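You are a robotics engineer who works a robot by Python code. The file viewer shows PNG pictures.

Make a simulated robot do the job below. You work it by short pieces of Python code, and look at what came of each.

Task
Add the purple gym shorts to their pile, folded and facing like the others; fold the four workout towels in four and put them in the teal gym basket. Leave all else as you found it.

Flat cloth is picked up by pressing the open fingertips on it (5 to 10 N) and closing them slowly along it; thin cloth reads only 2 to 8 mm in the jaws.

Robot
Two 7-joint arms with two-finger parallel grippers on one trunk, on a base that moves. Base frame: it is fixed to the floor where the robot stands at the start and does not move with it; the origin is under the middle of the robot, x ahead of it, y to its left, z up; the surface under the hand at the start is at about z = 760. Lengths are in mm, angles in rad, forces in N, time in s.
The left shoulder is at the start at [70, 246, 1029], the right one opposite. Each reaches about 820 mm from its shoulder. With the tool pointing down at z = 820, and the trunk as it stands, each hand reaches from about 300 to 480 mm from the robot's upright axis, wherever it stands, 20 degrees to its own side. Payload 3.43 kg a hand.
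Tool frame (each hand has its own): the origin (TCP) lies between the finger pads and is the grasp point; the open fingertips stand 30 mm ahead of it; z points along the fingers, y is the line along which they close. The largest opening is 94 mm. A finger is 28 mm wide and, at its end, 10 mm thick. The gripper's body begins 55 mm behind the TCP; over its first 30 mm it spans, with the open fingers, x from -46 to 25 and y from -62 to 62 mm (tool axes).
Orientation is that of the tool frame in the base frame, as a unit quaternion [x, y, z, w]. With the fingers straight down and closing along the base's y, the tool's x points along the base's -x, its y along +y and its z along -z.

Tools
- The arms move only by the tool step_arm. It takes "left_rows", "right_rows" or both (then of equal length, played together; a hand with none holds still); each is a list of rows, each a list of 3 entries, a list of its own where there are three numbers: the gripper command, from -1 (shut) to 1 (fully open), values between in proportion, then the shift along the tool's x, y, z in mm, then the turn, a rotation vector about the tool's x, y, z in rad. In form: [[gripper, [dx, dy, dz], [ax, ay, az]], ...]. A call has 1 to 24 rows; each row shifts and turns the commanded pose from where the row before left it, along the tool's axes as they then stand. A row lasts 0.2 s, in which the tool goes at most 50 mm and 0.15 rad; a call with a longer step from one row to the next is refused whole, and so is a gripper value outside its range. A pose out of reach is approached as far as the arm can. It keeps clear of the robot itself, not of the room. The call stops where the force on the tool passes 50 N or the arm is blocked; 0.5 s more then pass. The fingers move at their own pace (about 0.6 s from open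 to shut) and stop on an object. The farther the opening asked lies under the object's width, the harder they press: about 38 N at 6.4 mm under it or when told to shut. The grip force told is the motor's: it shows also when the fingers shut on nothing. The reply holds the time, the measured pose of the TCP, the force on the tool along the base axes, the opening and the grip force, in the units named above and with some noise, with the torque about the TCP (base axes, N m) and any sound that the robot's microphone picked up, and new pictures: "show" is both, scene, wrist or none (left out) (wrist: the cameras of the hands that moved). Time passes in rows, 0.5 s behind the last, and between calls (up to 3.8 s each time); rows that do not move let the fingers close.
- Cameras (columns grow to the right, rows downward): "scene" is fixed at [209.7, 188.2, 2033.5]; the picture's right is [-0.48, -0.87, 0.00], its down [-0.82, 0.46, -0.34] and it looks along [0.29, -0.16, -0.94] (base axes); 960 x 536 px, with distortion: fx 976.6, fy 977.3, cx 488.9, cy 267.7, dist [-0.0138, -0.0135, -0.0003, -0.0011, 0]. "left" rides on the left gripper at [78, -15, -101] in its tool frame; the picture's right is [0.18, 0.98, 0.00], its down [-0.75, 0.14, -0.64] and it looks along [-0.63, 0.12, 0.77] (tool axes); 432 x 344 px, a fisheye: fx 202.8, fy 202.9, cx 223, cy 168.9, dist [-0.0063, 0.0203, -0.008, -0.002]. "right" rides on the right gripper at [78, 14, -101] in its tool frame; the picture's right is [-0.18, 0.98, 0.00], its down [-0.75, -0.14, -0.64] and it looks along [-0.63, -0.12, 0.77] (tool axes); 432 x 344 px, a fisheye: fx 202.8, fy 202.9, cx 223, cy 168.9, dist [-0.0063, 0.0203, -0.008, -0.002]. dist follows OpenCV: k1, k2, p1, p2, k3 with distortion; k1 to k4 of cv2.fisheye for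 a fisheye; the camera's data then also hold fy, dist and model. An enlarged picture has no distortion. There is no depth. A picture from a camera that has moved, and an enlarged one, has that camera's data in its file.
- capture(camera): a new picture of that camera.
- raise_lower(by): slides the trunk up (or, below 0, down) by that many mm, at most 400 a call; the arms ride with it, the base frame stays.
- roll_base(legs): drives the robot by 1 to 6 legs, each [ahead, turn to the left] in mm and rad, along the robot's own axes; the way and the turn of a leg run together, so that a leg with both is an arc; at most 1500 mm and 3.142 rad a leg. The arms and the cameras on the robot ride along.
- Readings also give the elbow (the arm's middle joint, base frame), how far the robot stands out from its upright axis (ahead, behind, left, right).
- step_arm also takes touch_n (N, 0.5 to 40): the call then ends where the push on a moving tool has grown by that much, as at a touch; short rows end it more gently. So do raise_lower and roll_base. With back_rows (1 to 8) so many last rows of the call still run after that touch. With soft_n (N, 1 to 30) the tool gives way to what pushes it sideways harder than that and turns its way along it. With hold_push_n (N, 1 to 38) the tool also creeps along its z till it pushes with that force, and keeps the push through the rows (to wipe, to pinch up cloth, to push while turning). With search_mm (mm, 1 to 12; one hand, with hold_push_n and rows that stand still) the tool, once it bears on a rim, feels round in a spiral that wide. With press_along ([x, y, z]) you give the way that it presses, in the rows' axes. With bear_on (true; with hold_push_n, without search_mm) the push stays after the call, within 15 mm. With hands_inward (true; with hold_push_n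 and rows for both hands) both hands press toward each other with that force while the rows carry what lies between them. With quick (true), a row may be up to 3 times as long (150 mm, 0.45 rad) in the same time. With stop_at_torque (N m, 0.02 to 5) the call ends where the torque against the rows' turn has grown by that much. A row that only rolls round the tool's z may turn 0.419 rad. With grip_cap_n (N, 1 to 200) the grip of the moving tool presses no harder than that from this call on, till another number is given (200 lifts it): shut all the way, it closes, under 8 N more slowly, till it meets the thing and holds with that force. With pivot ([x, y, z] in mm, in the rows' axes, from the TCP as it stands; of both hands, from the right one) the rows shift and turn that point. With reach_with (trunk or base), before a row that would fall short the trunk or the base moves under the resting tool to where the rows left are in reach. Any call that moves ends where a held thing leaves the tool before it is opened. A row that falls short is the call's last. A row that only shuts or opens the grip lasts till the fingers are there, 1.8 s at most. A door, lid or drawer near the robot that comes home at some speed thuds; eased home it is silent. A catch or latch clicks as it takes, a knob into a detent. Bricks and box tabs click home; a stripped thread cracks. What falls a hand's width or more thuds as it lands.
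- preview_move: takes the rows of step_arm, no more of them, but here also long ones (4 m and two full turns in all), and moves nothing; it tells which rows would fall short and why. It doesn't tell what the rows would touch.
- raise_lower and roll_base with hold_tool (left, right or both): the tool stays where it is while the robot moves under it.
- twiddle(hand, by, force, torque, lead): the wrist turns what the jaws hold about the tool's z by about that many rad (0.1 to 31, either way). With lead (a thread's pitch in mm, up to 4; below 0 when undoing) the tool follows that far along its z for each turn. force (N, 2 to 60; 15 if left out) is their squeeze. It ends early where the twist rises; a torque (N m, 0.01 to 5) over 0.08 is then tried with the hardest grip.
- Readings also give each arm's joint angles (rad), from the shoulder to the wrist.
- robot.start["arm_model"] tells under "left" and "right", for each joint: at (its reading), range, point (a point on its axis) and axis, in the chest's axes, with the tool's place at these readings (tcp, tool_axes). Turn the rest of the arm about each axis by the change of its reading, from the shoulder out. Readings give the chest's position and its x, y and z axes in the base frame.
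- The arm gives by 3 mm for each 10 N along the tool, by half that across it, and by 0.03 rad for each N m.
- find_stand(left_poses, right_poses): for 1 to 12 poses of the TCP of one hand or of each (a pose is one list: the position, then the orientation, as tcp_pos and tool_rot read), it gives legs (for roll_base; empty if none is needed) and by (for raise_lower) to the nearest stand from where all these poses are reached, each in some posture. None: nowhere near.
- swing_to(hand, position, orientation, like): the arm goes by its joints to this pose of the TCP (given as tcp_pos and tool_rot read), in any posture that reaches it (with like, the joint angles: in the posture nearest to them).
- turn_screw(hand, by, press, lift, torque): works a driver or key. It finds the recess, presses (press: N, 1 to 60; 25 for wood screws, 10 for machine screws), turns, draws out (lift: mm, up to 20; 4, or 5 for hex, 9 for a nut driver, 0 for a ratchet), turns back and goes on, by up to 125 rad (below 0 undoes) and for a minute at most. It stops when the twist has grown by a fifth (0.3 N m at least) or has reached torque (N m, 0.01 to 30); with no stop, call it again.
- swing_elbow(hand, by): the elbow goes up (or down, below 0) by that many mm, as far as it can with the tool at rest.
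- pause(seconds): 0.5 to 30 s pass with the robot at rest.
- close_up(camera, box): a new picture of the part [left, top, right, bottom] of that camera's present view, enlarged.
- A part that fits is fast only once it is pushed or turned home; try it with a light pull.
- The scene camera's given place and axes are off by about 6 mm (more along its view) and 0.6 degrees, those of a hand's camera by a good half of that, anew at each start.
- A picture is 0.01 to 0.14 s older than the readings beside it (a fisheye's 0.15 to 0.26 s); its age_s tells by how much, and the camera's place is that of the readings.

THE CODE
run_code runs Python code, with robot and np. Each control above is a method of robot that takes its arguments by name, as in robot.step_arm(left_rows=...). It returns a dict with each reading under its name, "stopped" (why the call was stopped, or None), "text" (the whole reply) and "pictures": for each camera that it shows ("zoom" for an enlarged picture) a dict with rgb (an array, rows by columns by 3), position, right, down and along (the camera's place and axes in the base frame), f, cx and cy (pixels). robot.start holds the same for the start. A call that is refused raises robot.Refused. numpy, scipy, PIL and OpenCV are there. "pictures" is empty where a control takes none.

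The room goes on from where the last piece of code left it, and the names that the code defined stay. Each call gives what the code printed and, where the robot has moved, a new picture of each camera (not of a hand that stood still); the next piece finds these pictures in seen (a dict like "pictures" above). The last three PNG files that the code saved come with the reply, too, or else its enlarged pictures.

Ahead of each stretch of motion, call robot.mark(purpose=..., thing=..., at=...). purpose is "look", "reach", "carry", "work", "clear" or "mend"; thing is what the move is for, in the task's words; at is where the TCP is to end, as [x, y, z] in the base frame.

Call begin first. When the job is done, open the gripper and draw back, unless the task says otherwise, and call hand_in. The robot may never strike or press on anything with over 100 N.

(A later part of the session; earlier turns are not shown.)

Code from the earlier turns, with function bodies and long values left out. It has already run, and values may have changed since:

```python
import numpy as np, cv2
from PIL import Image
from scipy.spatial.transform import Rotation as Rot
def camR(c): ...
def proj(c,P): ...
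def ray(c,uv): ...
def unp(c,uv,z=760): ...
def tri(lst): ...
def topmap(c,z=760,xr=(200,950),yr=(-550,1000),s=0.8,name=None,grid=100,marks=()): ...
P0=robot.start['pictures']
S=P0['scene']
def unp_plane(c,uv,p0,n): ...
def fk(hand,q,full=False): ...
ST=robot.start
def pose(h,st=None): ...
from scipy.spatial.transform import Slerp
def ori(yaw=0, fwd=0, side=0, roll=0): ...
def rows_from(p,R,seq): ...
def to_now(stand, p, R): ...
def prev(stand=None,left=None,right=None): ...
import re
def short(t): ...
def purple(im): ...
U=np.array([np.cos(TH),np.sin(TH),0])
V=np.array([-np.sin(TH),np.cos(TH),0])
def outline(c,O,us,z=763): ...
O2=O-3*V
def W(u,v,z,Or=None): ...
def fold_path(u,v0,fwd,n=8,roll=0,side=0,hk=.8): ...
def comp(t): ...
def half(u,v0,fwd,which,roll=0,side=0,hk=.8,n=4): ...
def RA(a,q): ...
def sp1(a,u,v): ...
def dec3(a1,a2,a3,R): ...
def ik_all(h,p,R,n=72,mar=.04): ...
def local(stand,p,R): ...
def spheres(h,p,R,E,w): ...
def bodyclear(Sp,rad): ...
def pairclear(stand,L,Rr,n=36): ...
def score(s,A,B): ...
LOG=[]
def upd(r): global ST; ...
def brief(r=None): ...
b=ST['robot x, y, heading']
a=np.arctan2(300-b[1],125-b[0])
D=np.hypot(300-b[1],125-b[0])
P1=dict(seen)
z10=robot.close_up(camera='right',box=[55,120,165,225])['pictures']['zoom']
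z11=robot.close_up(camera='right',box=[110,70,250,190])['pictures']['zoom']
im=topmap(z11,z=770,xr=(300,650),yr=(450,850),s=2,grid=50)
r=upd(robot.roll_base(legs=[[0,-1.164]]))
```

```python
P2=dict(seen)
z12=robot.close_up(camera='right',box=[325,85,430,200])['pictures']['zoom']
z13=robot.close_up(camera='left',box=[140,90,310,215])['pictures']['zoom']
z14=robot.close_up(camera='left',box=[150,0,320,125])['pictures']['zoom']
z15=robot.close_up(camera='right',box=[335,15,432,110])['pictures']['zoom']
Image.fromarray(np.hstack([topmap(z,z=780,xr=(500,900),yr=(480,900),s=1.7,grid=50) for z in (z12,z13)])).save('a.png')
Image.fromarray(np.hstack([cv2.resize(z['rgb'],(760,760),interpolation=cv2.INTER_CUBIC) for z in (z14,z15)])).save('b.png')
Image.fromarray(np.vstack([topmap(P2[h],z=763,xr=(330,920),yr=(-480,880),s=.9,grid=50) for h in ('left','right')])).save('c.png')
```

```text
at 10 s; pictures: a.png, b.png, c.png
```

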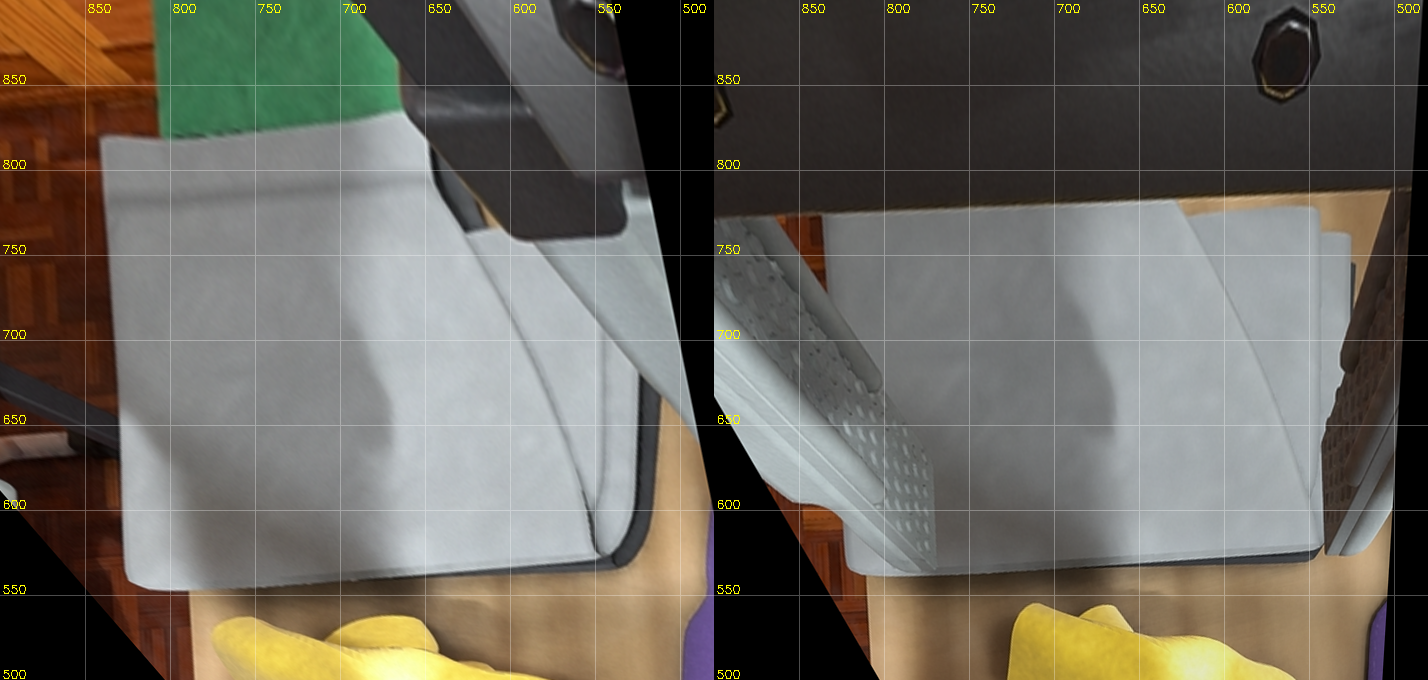

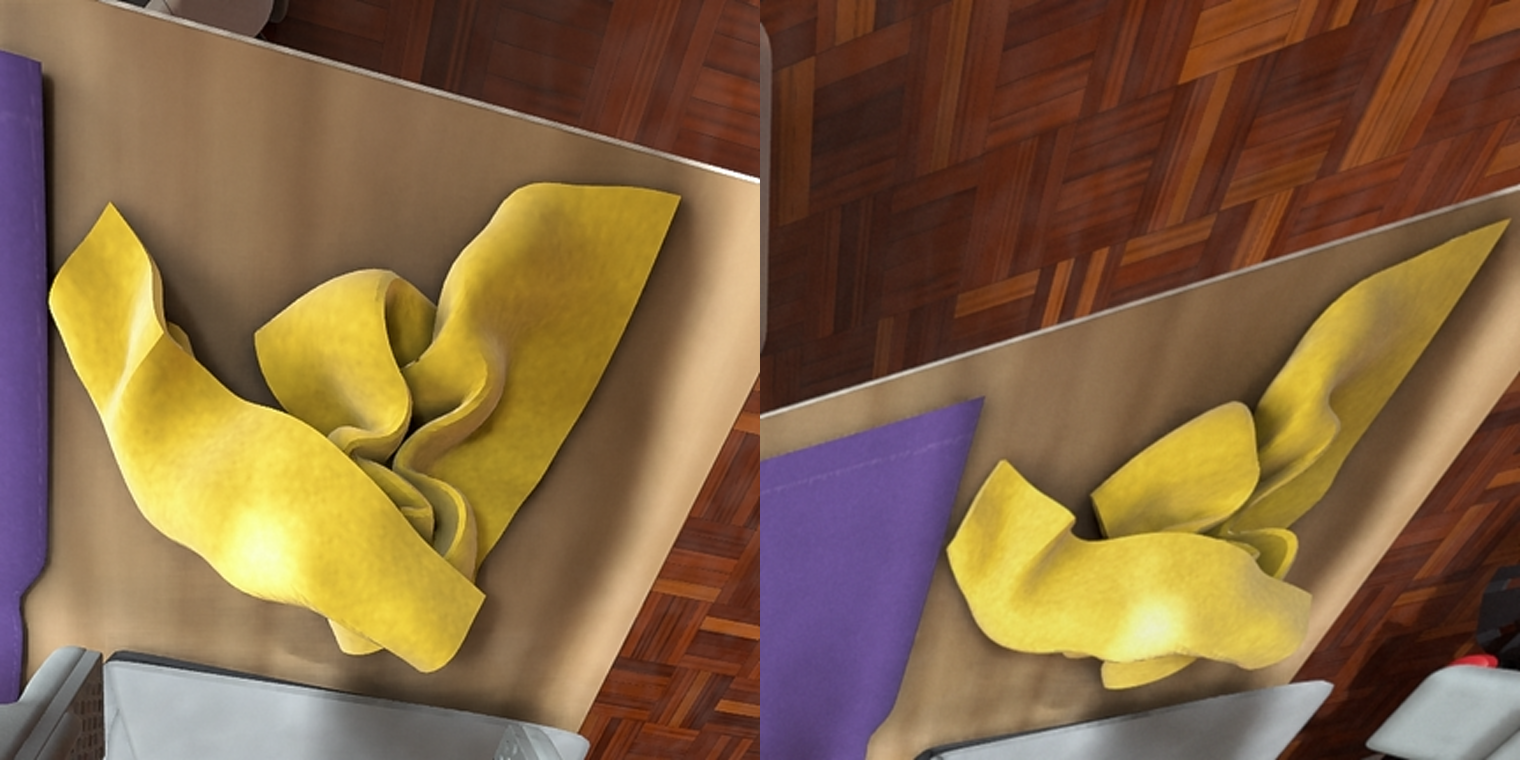

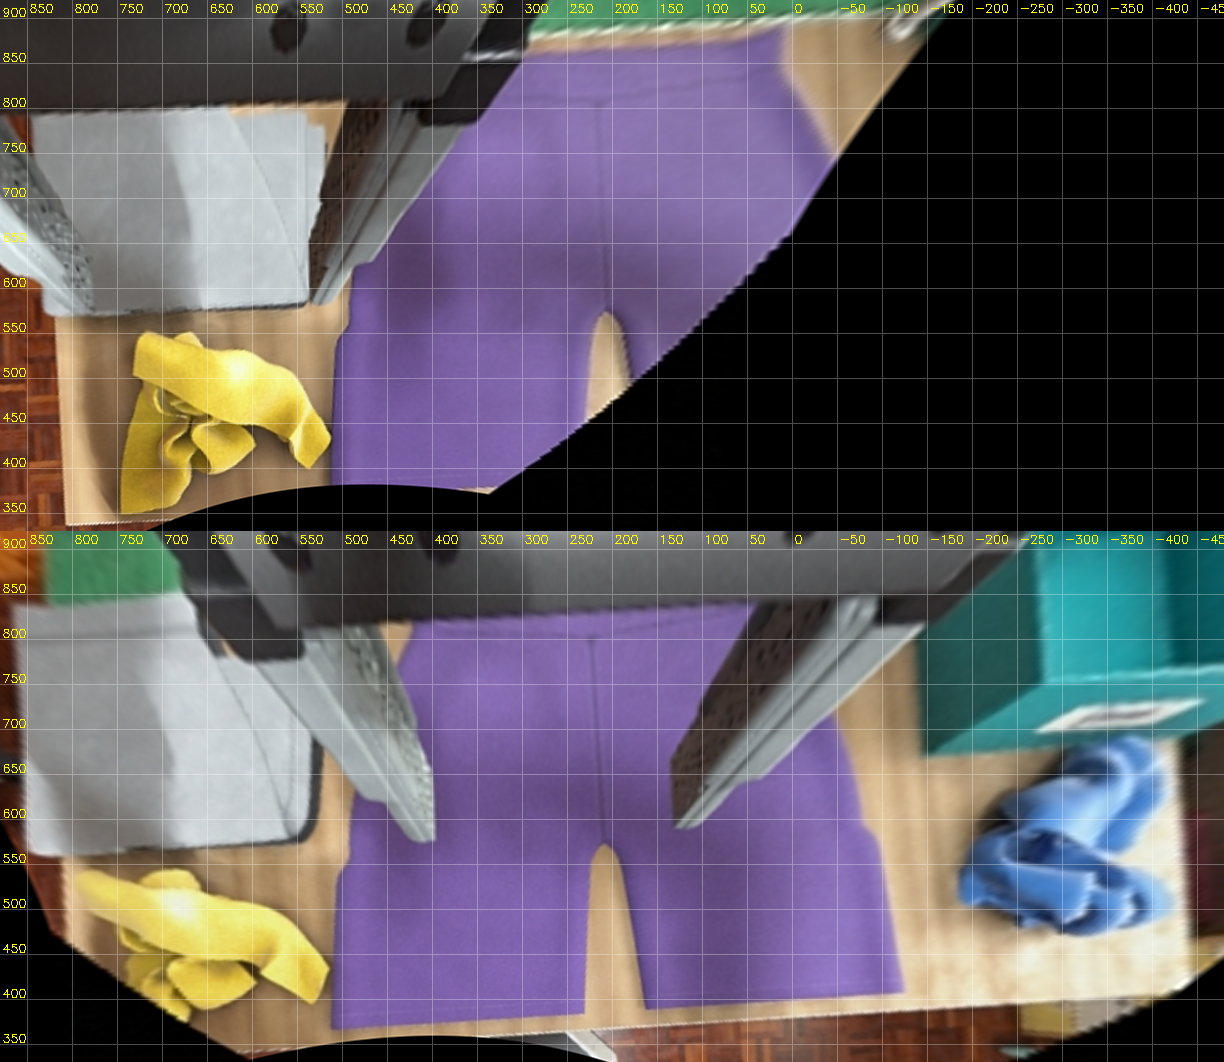

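```python
from scipy.optimize import least_squares
from scipy import ndimage as ndi
def adj(c,x):
    c=dict(c); R=camR(c); R2=R@Rot.from_rotvec(np.radians(x[:3])).as_matrix()
    c['right'],c['down'],c['along']=R2[:,0],R2[:,1],R2[:,2]; c['position']=c['position']+R@np.asarray(x[3:6]); return c
def pur(im):
    f=im.astype(float)+1; return (f[...,2]-f[...,1])/f.sum(-1)
def edgepts(c,mask_ok):
    g=cv2.resize(pur(c['rgb']),None,fx=4,fy=4,interpolation=cv2.INTER_CUBIC); g=ndi.gaussian_filter(g,2)
    hsv=cv2.cvtColor(cv2.resize(c['rgb'],None,fx=4,fy=4),cv2.COLOR_RGB2HSV)
    wood=((hsv[...,0]>8)&(hsv[...,0]<24)&(hsv[...,1]>40)&(hsv[...,1]<150)&(hsv[...,2]>90)).astype(np.uint8)
    near=cv2.dilate(wood,np.ones((13,13),np.uint8))
    cs,_=cv2.findContours((g>0.025).astype(np.uint8),cv2.RETR_LIST,cv2.CHAIN_APPROX_NONE)
    p=np.concatenate([k[:,0] for k in cs if len(k)>200]); p=p[near[p[:,1],p[:,0]]>0]
    return (p+.5)/4-.5
from scipy.spatial import cKDTree
eS=np.concatenate([edgepts(P0['scene'],0),edgepts(P1['scene'],0),edgepts(P2['scene'],0)])
views=[('left',P0['left']),('right',P0['right']),('right',P1['right']),('left',P2['left']),('right',P2['right'])]
eH=[]
tr=cKDTree(unp(S,eS,762)[:,:2])
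for h,c in views:
    e=edgepts(c,0)[::8]; P=unp(c,e,762); m=(tr.query(P[:,:2])[0]<20)&(np.linalg.norm(P-c['position'],axis=1)<620); eH.append(e[m]); print(h,m.sum())
x=np.zeros(19)
for it in range(6):
    tr=cKDTree(unp(adj(S,x[:6]),eS,762+x[18])[:,:2]); pr=[]
    for (h,c),e in zip(views,eH):
        P=unp(adj(c,x[6:12] if h=='left' else x[12:18]),e,762+x[18])[:,:2]; d,i=tr.query(P,k=30)
        nb=tr.data[i]; nb=nb-nb.mean(1,keepdims=True); nrm=np.linalg.svd(nb)[2][:,1]; pr.append((i[:,0],nrm))
    def f(x):
        r=[]
        for (h,c),e,(i,nrm) in zip(views,eH,pr):
            P=unp(adj(c,x[6:12] if h=='left' else x[12:18]),e,762+x[18])[:,:2]; Q=unp(adj(S,x[:6]),eS[i],762+x[18])[:,:2]
            d=((P-Q)*nrm).sum(1); r.append(np.sign(d)*np.sqrt(np.log1p(d**2/4))*.4)
        return np.concatenate(r+[x/np.array([.35]*3+[4,4,7]+([.2]*3+[2]*3)*2+[3])])
    x=least_squares(f,x).x
print(x.round(2)); CAL={'scene':x[:6],'left':x[6:12],'right':x[12:18]}
def cal(c,name): return adj(c,CAL[name])
Sc=cal(S,'scene')
print(unp(Sc,[(340,367),(260,231),(109,263),(358,127),(387,505),(434,475),(615,359),(66,289),(436,85)],762+x[18]).round(1))
outline(cal(P2['right'],'right'),O2,[-100,-150,-165,-180,-185,-190]);outline(Sc,O2,[290,235,0,-30])
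```

```text
left 188
right 242
right 30
left 75
right 260
[-0.04  0.25 -0.19  0.74  0.83  2.88  0.16  0.26 -0.06  1.92 -0.57  0.18
 -0.04  0.11  0.44 -0.86  0.99 -1.14 -1.59]
[[ 573.9  205.1  760.4]
 [ 802.7  217.6  760.4]
 [ 859.8  420.1  760.4]
 [ 882.6   25.5  760.4]
 [ 383.4  231.7  760.4]
 [ 387.9  161.8  760.4]
 [ 406.4 -121.6  760.4]
 [ 852.8  485.8  760.4]
 [ 889.4 -106.3  760.4]]
-100 [-308.0, -25.0, 26.0, 308.0]
-150 [-314.0, -31.0, 31.0, 313.0]
-165 [-316.0, -32.0, 33.0, 314.0]
-180 [-318.0, -34.0, 34.0, 315.0]
-185 [-318.0, -34.0, 34.0, 316.0]
-190 [-308.0, -271.0, -270.0, -35.0, 35.0, 316.0]
290 [-198.0, -174.0, 181.0, 195.0]
235 [-208.0, 207.0]
0 [-288.0, 286.0]
-30 [-304.0, -17.0, 17.0, 302.0]
at 10 s; pictures: none, as the robot has not moved
```

```python
from scipy.interpolate import PchipInterpolator, CubicSpline
GR={'left':1.,'right':1.}
def gw(w): return float(np.clip(w/47-1,-1,1))
def plan(left=None,right=None,v=42,wv=.13,nmin=1,ease=True,lin=False,start=None):
    ks={h:[(*(start[h] if start else pose(h)),GR[h])]+[(np.array(k[0],float),k[1],k[2] if len(k)>2 else None) for k in s] for h,s in (('left',left),('right',right)) if s}
    m=max(len(k) for k in ks.values())
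    for h,k in ks.items():
        while len(k)<m: k.append(k[-1])
        for i in range(1,m):
            if k[i][2] is None: k[i]=(k[i][0],k[i][1],k[i-1][2])
    dur=[max(max(np.linalg.norm(k[i+1][0]-k[i][0])/v,(k[i][1].inv()*k[i+1][1]).magnitude()/wv,.05) for k in ks.values()) for i in range(m-1)]
    T=np.r_[0,np.cumsum(dur)]
    n=max(nmin,int(np.ceil(T[-1]+(1.5 if ease else 0))))
    while True:
        w=np.ones(n)
        if ease and n>=4: w[0]=w[-1]=.4; w[1]=w[-2]=.8
        ts=np.minimum(np.cumsum(w)/w.sum()*T[-1],T[-1]); seqs={}; ok=True
        for h,k in ks.items():
            Pk=np.array([a[0] for a in k])
            ps=np.stack([np.interp(ts,T,Pk[:,j]) for j in range(3)],1) if (lin or m<3) else PchipInterpolator(T,Pk)(ts)
            Rs=Slerp(T,Rot.concatenate([a[1] for a in k]))(ts); gs=np.interp(ts,T,[a[2] for a in k])
            seqs[h]=[(ps[i],Rs[i],gs[i]) for i in range(n)]
            rw=rows_from(k[0][0],k[0][1],seqs[h])
            if max(np.linalg.norm(r[1]) for r in rw)>49 or max(np.linalg.norm(r[2]) for r in rw)>.148: ok=False
        if ok: return seqs
        n+=1
def run(seqs,check=True,**kw):
    n=len(next(iter(seqs.values()))); k=int(np.ceil(n/24)); cuts=np.linspace(0,n,k+1).round().astype(int)
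    for a,b in zip(cuts[:-1],cuts[1:]):
        rows={h+'_rows':rows_from(*(pose(h) if a==0 else s[a-1][:2]),s[a:b]) for h,s in seqs.items()}
        r=upd(robot.step_arm(**rows,**kw))
        for h,s in seqs.items(): GR[h]=float(s[b-1][2])
        err={h:round(float(np.linalg.norm(pose(h)[0]-s[b-1][0])),1) for h,s in seqs.items()}
        extra=[l for l in r['text'].split('\n') if not re.match(r'(t:|left_|right_|trunk travel|robot x|stands out|chest )',l)]
        print('rows',b-a,'err',err,'stop',r['stopped'],extra)
        if r['stopped'] or (check and max(err.values())>15): return False
    return True
def pv(seqs):
    n=len(next(iter(seqs.values()))); idx=np.unique(np.linspace(0,n-1,min(n,24)).round().astype(int))
    return comp(robot.preview_move(**{h+'_rows':rows_from(*pose(h),[s[i] for i in idx]) for h,s in seqs.items()})['text'])
def stand():
    c=ST['chest position']; a=ST['chest axes'][0]; return (c[0],c[1],np.degrees(np.arctan2(a[1],a[0])),c[2]-1029.1)
def modelcheck(seqs,s=None):
    n=len(next(iter(seqs.values())))
    return [pairclear(s or stand(),*[(seqs[h][i][:2] if h in seqs else pose(h)) for h in ('left','right')])[0] for i in range(n)]
RF=ori(3.1,38); RN=ori(3.1)
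pF=W(222,178,808); pN=W(-162,281,806)
sq=plan(left=[(W(100,300,900),ori(3.1,25),gw(60)),(pF,RF,gw(44))],right=[(W(-140,100,920),RN,gw(60)),(W(-162,150,850),RN,gw(44))])
print(len(sq['left']),pv(sq),modelcheck(sq))
```

```text
12 every row is in reach [126, 118, 109, 101, 93, 86, 80, 74, 69, 65, 62, 60]
at 10 s; pictures: scene
```

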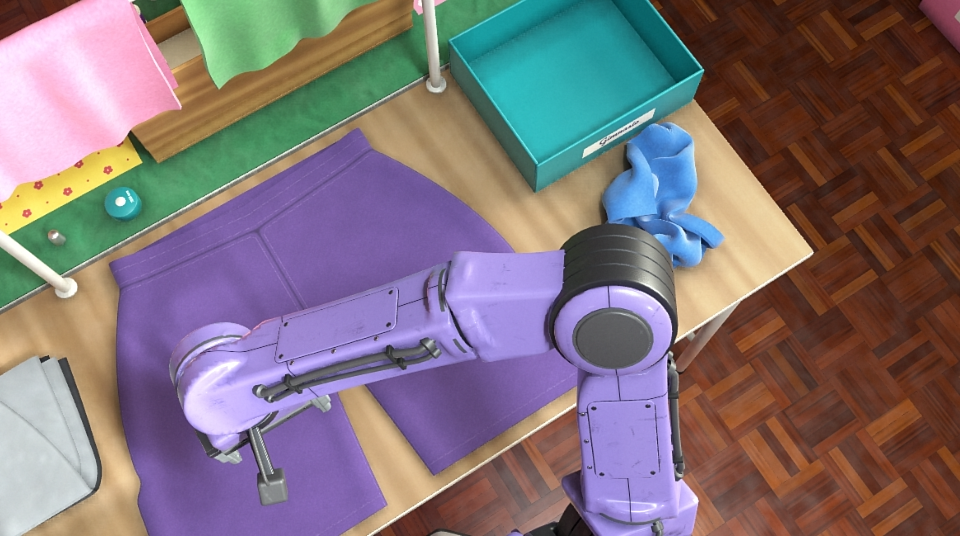

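```python
robot.mark(purpose='reach',thing='purple gym shorts',at=pF.round().tolist())
run(sq); brief()
sq=plan(right=[(W(-162,250,830),RN),(pN,RN)],v=35)
print(pv(sq),modelcheck(sq))
```

```text
rows 12 err {'left': 0.7, 'right': 0.2} stop None ["left joints allow a turn about the tool's z of: [4.712, -1.047]", "right joints allow a turn about the tool's z of: [0.524, -5.585]"]
t=15.0 stop=None base=[122.0, 287.2, 0.042] chest z=1088.5
 left: p=[790.3, 396.9, 808.3] F=[0.0, -1.5, 0.2] w=45.5 gf=0.1 q=[2.049, -0.229, 0.223, 1.33, -1.288, -0.312, 1.628] el=[447.0, 475.0, 1192.0]
 right: p=[408.9, 348.5, 850.0] F=[0.1, -0.4, 0.6] w=45.5 gf=0.0 q=[2.426, -0.171, 0.949, 2.068, -0.625, -0.787, 1.772] el=[398.0, 125.0, 1289.0]
every row is in reach [60, 60, 59, 59, 58, 58]
at 15 s; pictures: scene, right, left
```

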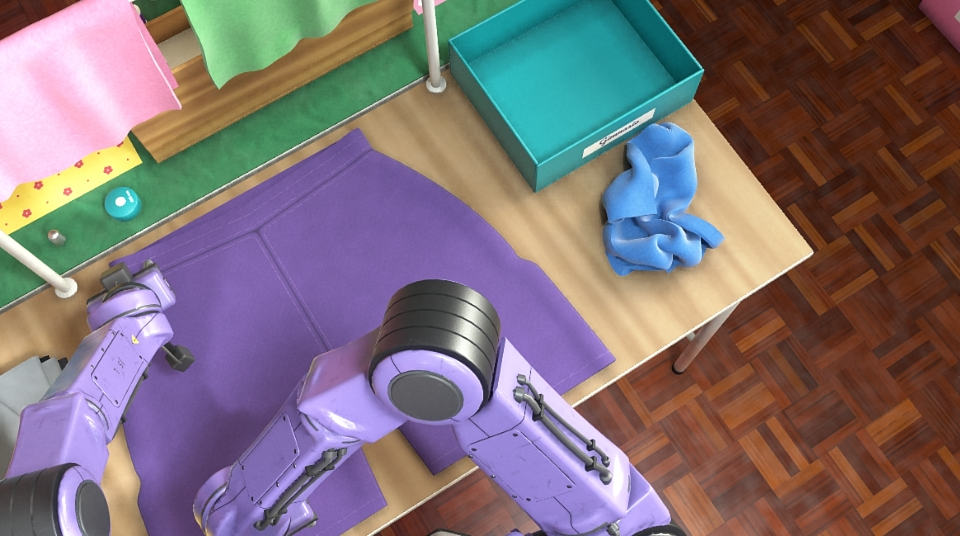

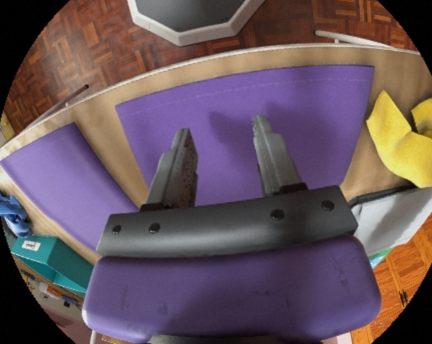

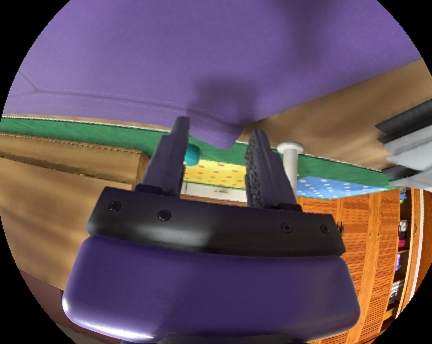

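```python
robot.mark(purpose='reach',thing='purple gym shorts',at=pN.round().tolist())
run(sq); brief()
def shot(h,box=None):
    return cal(robot.close_up(camera=h,box=box)['pictures']['zoom'] if box else robot.capture(camera=h)['pictures'][h],h)
def draw(c,pts,sc=2,col=(255,0,0)):
    im=cv2.resize(np.ascontiguousarray(c['rgb']),None,fx=sc,fy=sc,interpolation=cv2.INTER_CUBIC)
    if len(pts):
        for q in proj(c,np.array(pts)): cv2.circle(im,(int((q[0]+.5)*sc),int((q[1]+.5)*sc)),3,col,-1)
    return im
def tips(h,z=None,w=None):
    p,R=pose(h); w=ST[h+'_gripper_width'] if w is None else w; out=[]
    for sy in (-1,1):
        for dy in (0,10):
            for dx in (-14,14):
                q=p+R.apply([dx,sy*(w/2+dy),30])
                if z is not None: q[2]=z
                out.append(q)
    return out
cl=shot('left',[150,70,300,190]); cr=shot('right',[150,70,300,190])
Image.fromarray(np.hstack([draw(cl,tips('left',763),1.7),draw(cr,tips('right',763),1.7)])).save('a.png')
Image.fromarray(np.hstack([draw(cl,tips('left'),1.7),draw(cr,tips('right'),1.7)])).save('b.png')
```

```text
rows 6 err {'right': 1.9} stop None ["right joints allow a turn about the tool's z of: [0.873, -5.411]"]
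t=17.9 stop=None base=[122.0, 287.2, 0.042] chest z=1085.1
 left: p=[790.1, 397.3, 808.5] F=[0.3, -2.5, 0.2] w=45.5 gf=0.0 q=[2.058, -0.223, 0.229, 1.335, -1.283, -0.316, 1.621] el=[446.0, 476.0, 1191.0]
 right: p=[401.0, 480.1, 807.7] F=[-0.6, -0.1, 0.7] w=45.5 gf=0.0 q=[1.548, -0.269, 1.342, 1.559, -1.114, -1.606, 2.3] el=[470.0, 160.0, 1072.0]
at 18 s; pictures: scene, right, a.png, b.png
```

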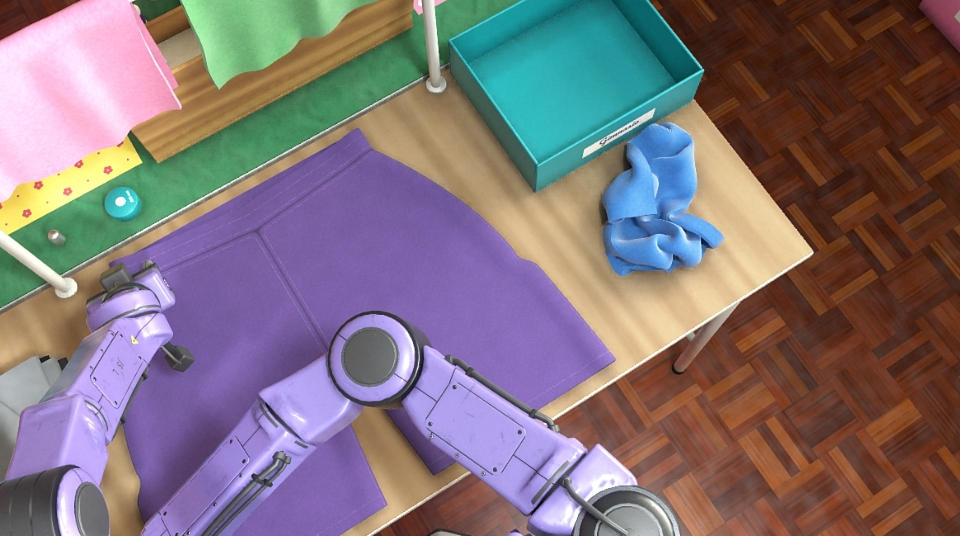

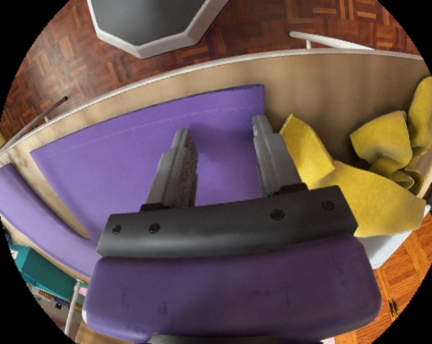

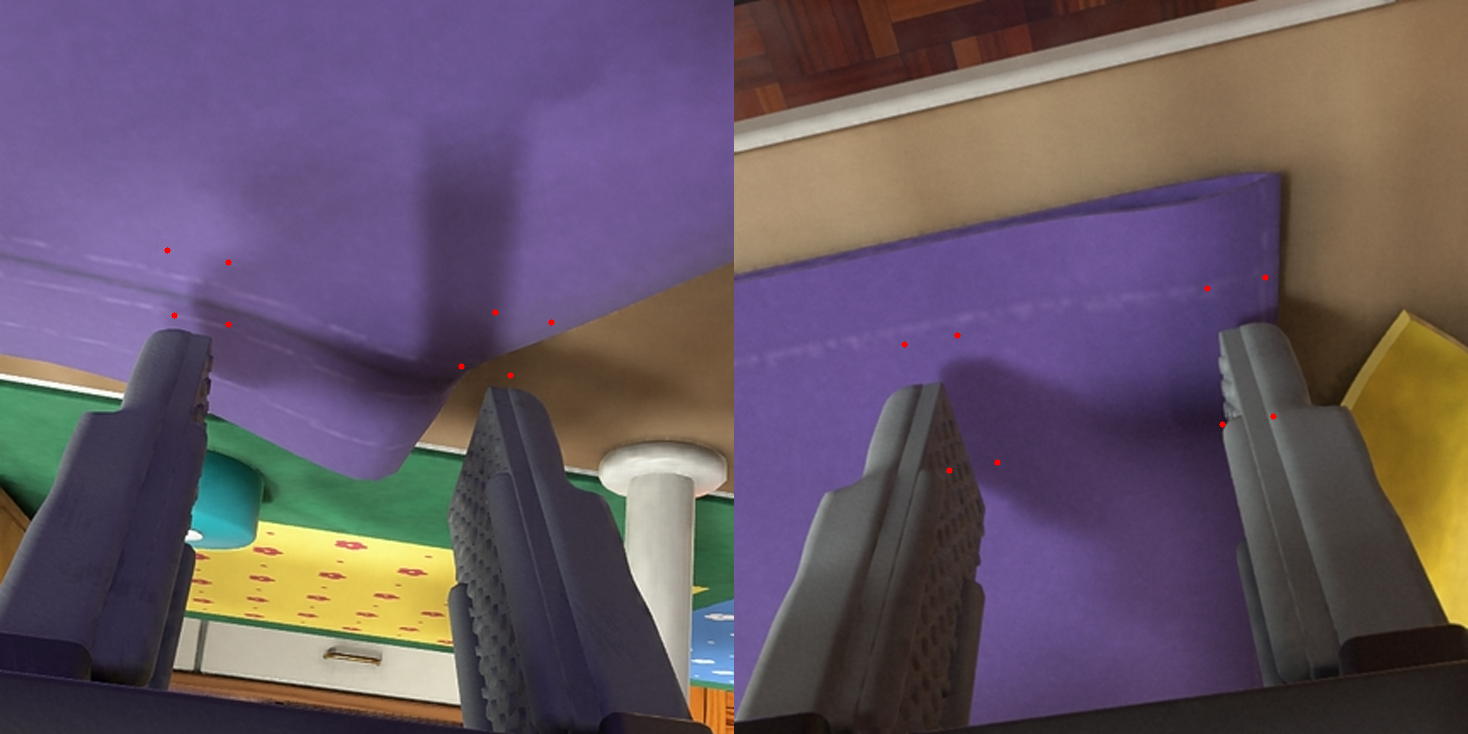

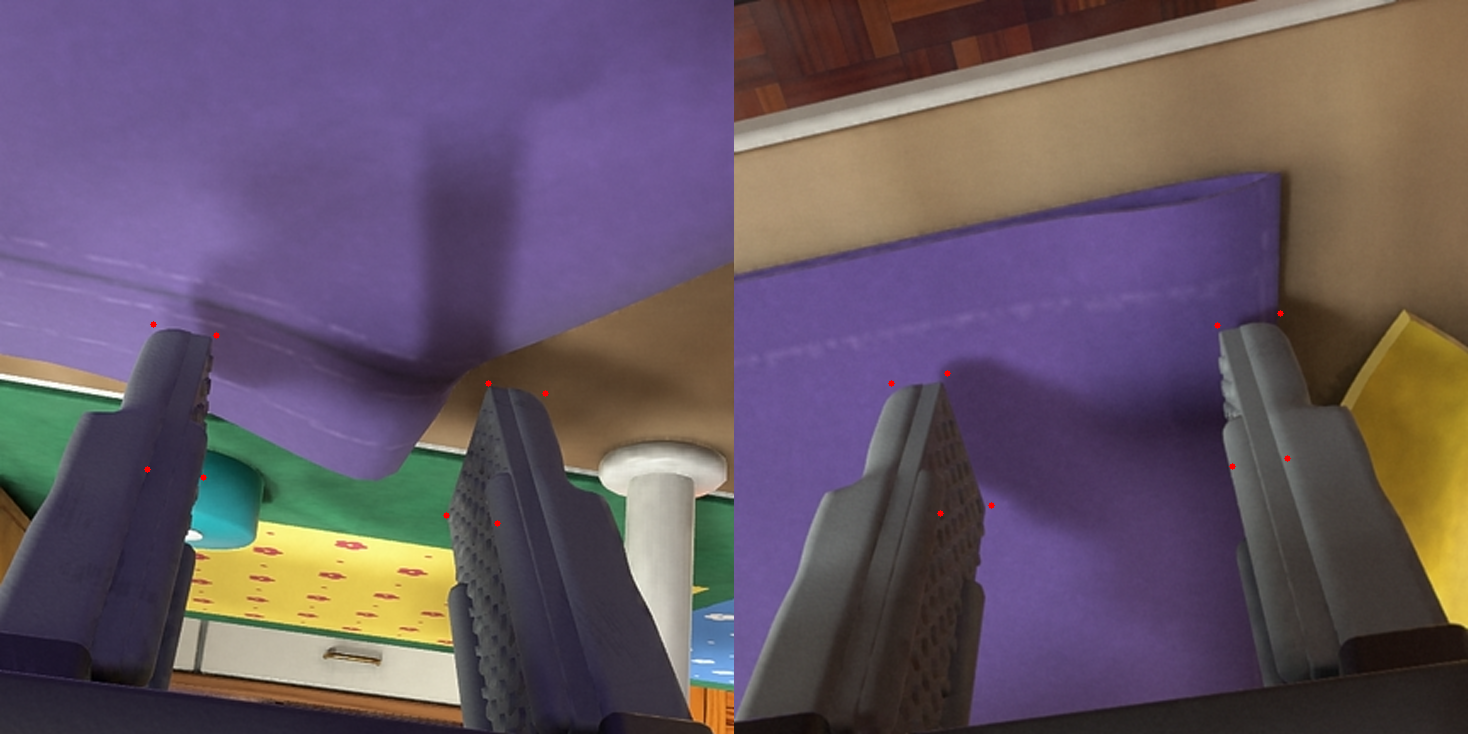

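```python
def pinch(spec,push=7,nd=2,nw=5,nc=8,ne=2,**kw):
    # spec: hand -> (touch position, orientation, shift while closing)
    seqs={}
    for h,(p,R,sh) in spec.items():
        p0,R0=pose(h); p=np.array(p,float); g=GR[h]; sl=Slerp([0,1],Rot.concatenate([R0,R]))
        s=[(p0+(p-p0)*(i+1)/nd,sl((i+1)/nd),g) for i in range(nd)]+[(p,R,g)]*nw
        s+=[(p+np.array(sh)*(i+1)/nc,R,g+(-1-g)*(i+1)/nc) for i in range(nc)]+[(p+np.array(sh),R,-1)]*ne
        seqs[h]=s
    return run(seqs,check=False,hold_push_n=push,**kw)
robot.mark(purpose='work',thing='purple gym shorts',at=W(222,158,797).round().tolist())
pinch({'left':(W(221,175,799),RF,-17*V),'right':(W(-162,278,797),RN,-17*V)}); brief()
def both(box=[150,70,300,190],name='a.png'):
    cl=shot('left',box); cr=shot('right',box)
    Image.fromarray(np.hstack([draw(cl,[],1.7),draw(cr,[],1.7)])).save(name); return cl,cr
both();
```

```text
rows 17 err {'left': 7.2, 'right': 4.4} stop None ["left joints allow a turn about the tool's z of: [4.712, -0.873]", "right joints allow a turn about the tool's z of: [0.873, -5.411]"]
t=21.7 stop=None base=[122.0, 287.2, 0.042] chest z=1085.1
 left: p=[796.2, 378.3, 794.4] F=[-1.8, 0.3, 6.2] w=7.2 gf=13.7 q=[1.984, -0.257, 0.241, 1.239, -1.232, -0.365, 1.602] el=[452.0, 467.0, 1171.0]
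 right: p=[403.0, 460.1, 792.6] F=[0.8, 2.3, 6.6] w=4.1 gf=37.4 q=[1.552, -0.209, 1.299, 1.627, -1.152, -1.548, 2.281] el=[476.0, 144.0, 1072.0]
at 22 s; pictures: scene, right, left, a.png
```

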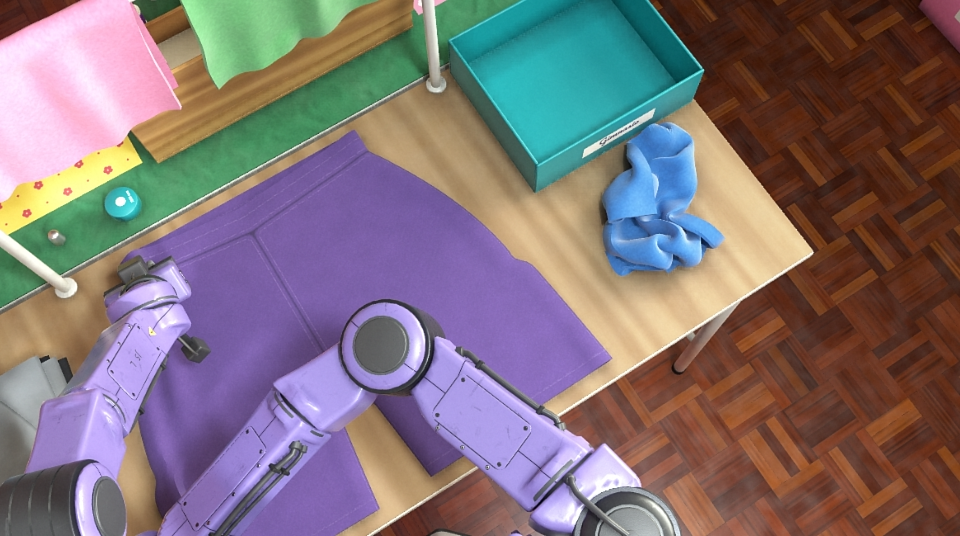

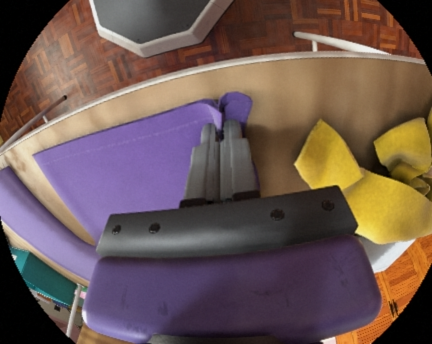

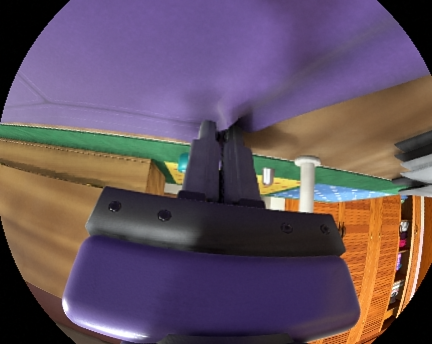

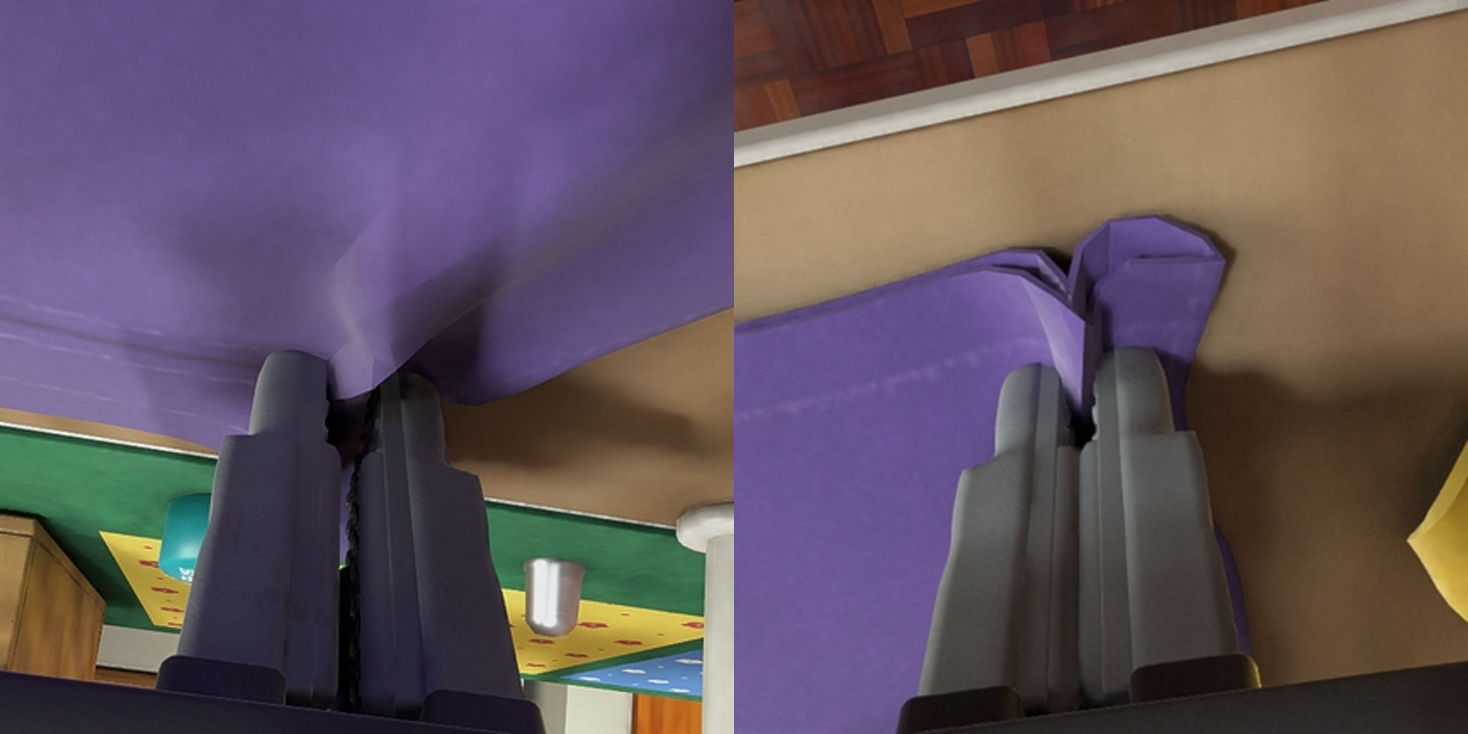

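```python
c=cal(seen['scene'],'scene')
def uv_(P,Or=None): 
    P=np.atleast_2d(P)-(O2 if Or is None else Or); return np.c_[P@U,P@V,P[:,2]].round(1)
print(uv_(unp(c,[(255,232),(354,130),(612,357),(430,477),(379,510)],762)))
GO={'left':np.array([10,0,30.]),'right':np.array([0,0,30.])}
G0={h:uv_(pose(h)[0]+pose(h)[1].apply(GO[h]))[0] for h in GO}; print(G0)
vc=4
FW={'left':38,'right':0}
def foldkey(h,s):
    u,v,z=G0[h]; d=v-vc; R=ori(3.1,FW[h],25*np.clip((s-.5)/.4,0,1))
    g=W(u,vc+d*(1-2*s)+8*s**2,z+.85*d*np.sin(np.pi*s)+16*s**2)
    return (g-R.apply(GO[h]),R,-1)
ss=[.03,.1,.2,.3,.4,.5]
sq=plan(left=[foldkey('left',s) for s in ss],right=[foldkey('right',s) for s in ss],v=28)
print(len(sq['left']),pv(sq),modelcheck(sq))
s0=stand()
for hd in (-25,-30,-35,-40,-45,-50):
    print(hd,[pairclear((s0[0],s0[1],hd,s0[3]),foldkey('left',s)[:2],foldkey('right',s)[:2])[0] for s in (.5,.6,.7,.8,.9,1)])
```

```text
[[ 225.9    4.4  762. ]
 [ 291.6 -190.8  762. ]
 [-185.6 -317.2  762. ]
 [-192.6  -29.8  762. ]
 [-193.9   46.2  762. ]]
{'left': array([237.1, 158.7, 764.6]), 'right': array([-161.8,  261.7,  762.6])}
14 every row is in reach [62, 56, 59, 61, 61, 61, 61, 62, 62, 62, 62, 63, 63, 63]
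-25 [76, 107, 128, 106, 69, -999]
-30 [73, 108, 144, 125, 98, -999]
-35 [68, 108, 134, 142, 119, 97]
-40 [61, 100, 122, 139, 138, 106]
-45 [53, 89, 110, 126, 136, 106]
-50 [43, 78, 98, 113, 122, 106]
at 22 s; pictures: scene
```

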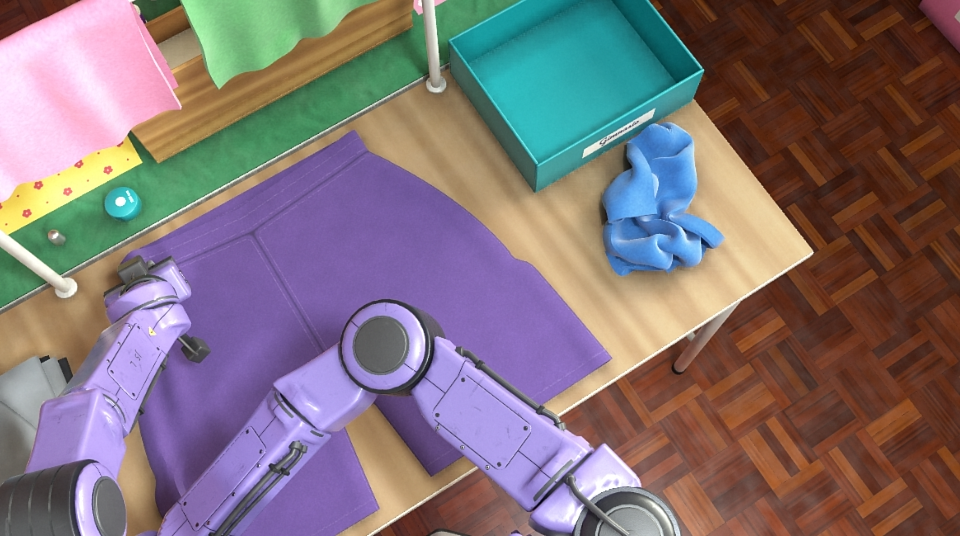

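```python
robot.mark(purpose='work',thing='purple gym shorts',at=foldkey('left',.5)[0].round().tolist())
run(sq); brief()
```

```text
rows 14 err {'left': 3.5, 'right': 2.4} stop None ["left joints allow a turn about the tool's z of: [4.363, -1.047]", "right joints allow a turn about the tool's z of: [1.571, -5.934]"]
t=25.1 stop=None base=[122.0, 287.2, 0.042] chest z=1089.4
 left: p=[804.9, 225.1, 926.5] F=[-0.7, -2.3, -0.4] w=6.8 gf=12.8 q=[1.923, -0.328, 0.761, 0.808, -1.005, -1.018, 1.431] el=[445.0, 434.0, 1162.0]
 right: p=[416.5, 204.0, 1013.5] F=[0.4, 1.3, -0.5] w=4.1 gf=37.7 q=[2.019, 0.787, 1.597, 2.381, -0.483, -1.916, 2.208] el=[414.0, -132.0, 1188.0]
at 25 s; pictures: scene, right, left
```

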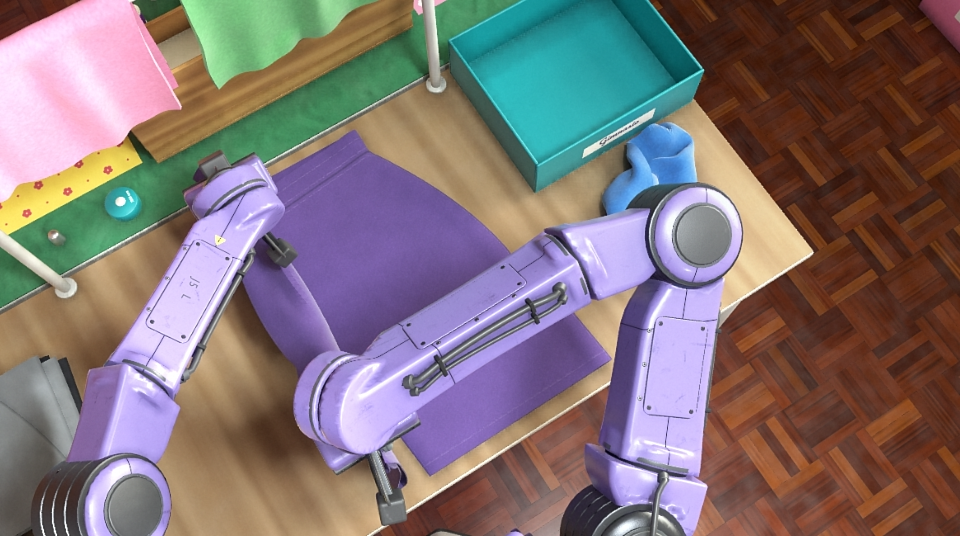

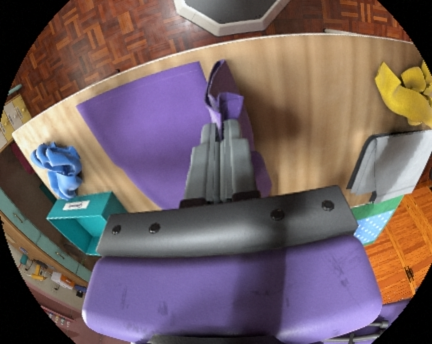

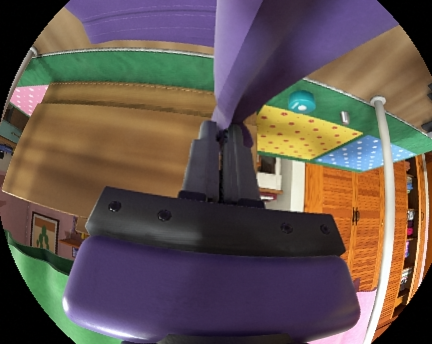

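```python
robot.mark(purpose='work',thing='purple gym shorts',at=foldkey('left',.5)[0].round().tolist())
r=upd(robot.roll_base(legs=[[0,-0.70]],hold_tool='both')); brief(); print(stand())
ss=[.6,.7,.8,.9,1]
sq=plan(left=[foldkey('left',s) for s in ss],right=[foldkey('right',s) for s in ss],v=26)
print(len(sq['left']),pv(sq),modelcheck(sq))
```

```text
t=31.7 stop=None base=[121.5, 286.8, -0.644] chest z=1089.9
 left: p=[806.8, 236.2, 926.7] F=[-1.9, -1.2, -0.2] w=6.8 gf=13.1 q=[2.559, 0.36, 0.093, 1.861, -1.374, -0.73, 1.998] el=[525.0, 417.0, 1301.0]
 right: p=[417.8, 208.8, 1013.7] F=[0.7, -0.1, -0.2] w=4.1 gf=38.5 q=[1.878, -0.007, 1.693, 1.806, -0.595, -1.97, 1.778] el=[270.0, -92.0, 1181.0]
(123.1, 286.4, np.float64(-36.739268720055655), 60.80000000000018)
16 every row is in reach [71, 86, 103, 116, 125, 133, 139, 145, 145, 139, 132, 125, 119, 113, 108, 105]
at 32 s; pictures: scene, right, left
```

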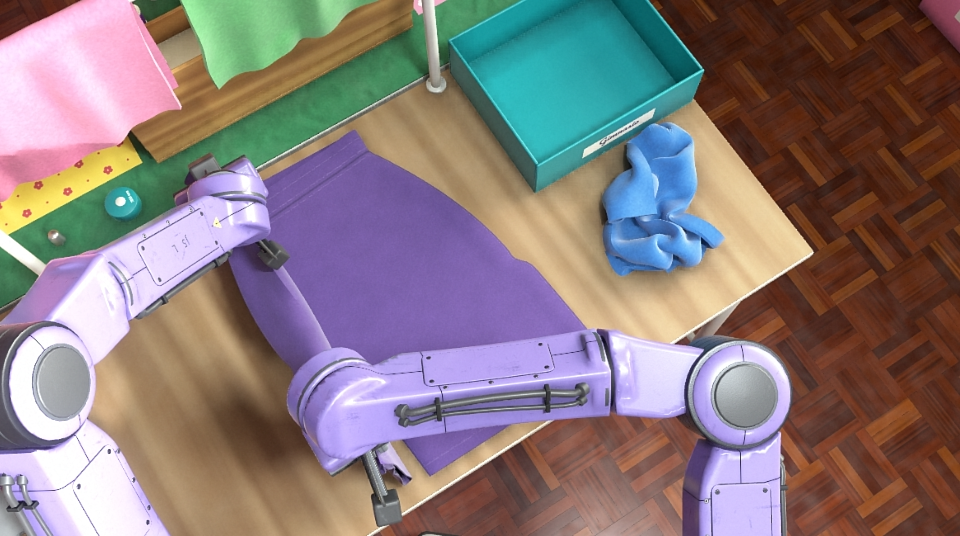

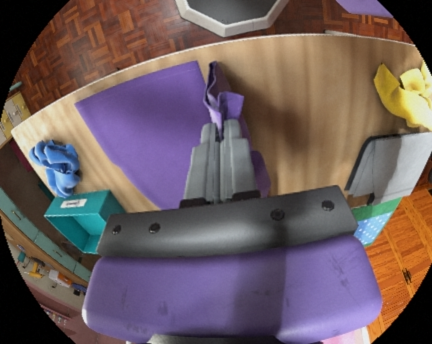

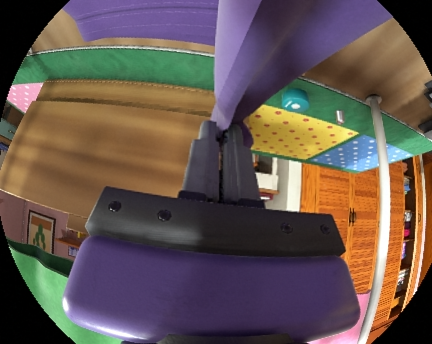

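```python
robot.mark(purpose='work',thing='purple gym shorts',at=foldkey('left',1)[0].round().tolist())
run(sq); brief(); both([120,40,330,200]);
```

```text
rows 16 err {'left': 0.2, 'right': 0.2} stop None ["left joints allow a turn about the tool's z of: [4.712, -1.396]", "right joints allow a turn about the tool's z of: [3.665, -4.014]"]
t=36.0 stop=None base=[121.5, 286.8, -0.644] chest z=1089.2
 left: p=[813.2, 64.9, 807.8] F=[-1.9, -0.9, 0.3] w=6.8 gf=13.2 q=[1.733, -0.112, 0.305, 0.791, -0.843, -1.344, 1.731] el=[531.9, 237.0, 1108.0]
 right: p=[431.0, -59.0, 806.0] F=[1.7, 1.4, 0.7] w=4.1 gf=38.0 q=[1.091, 0.695, 1.855, 1.7, -0.965, -1.778, 0.791] el=[108.0, -214.0, 985.0]
at 36 s; pictures: scene, right, left, a.png
```

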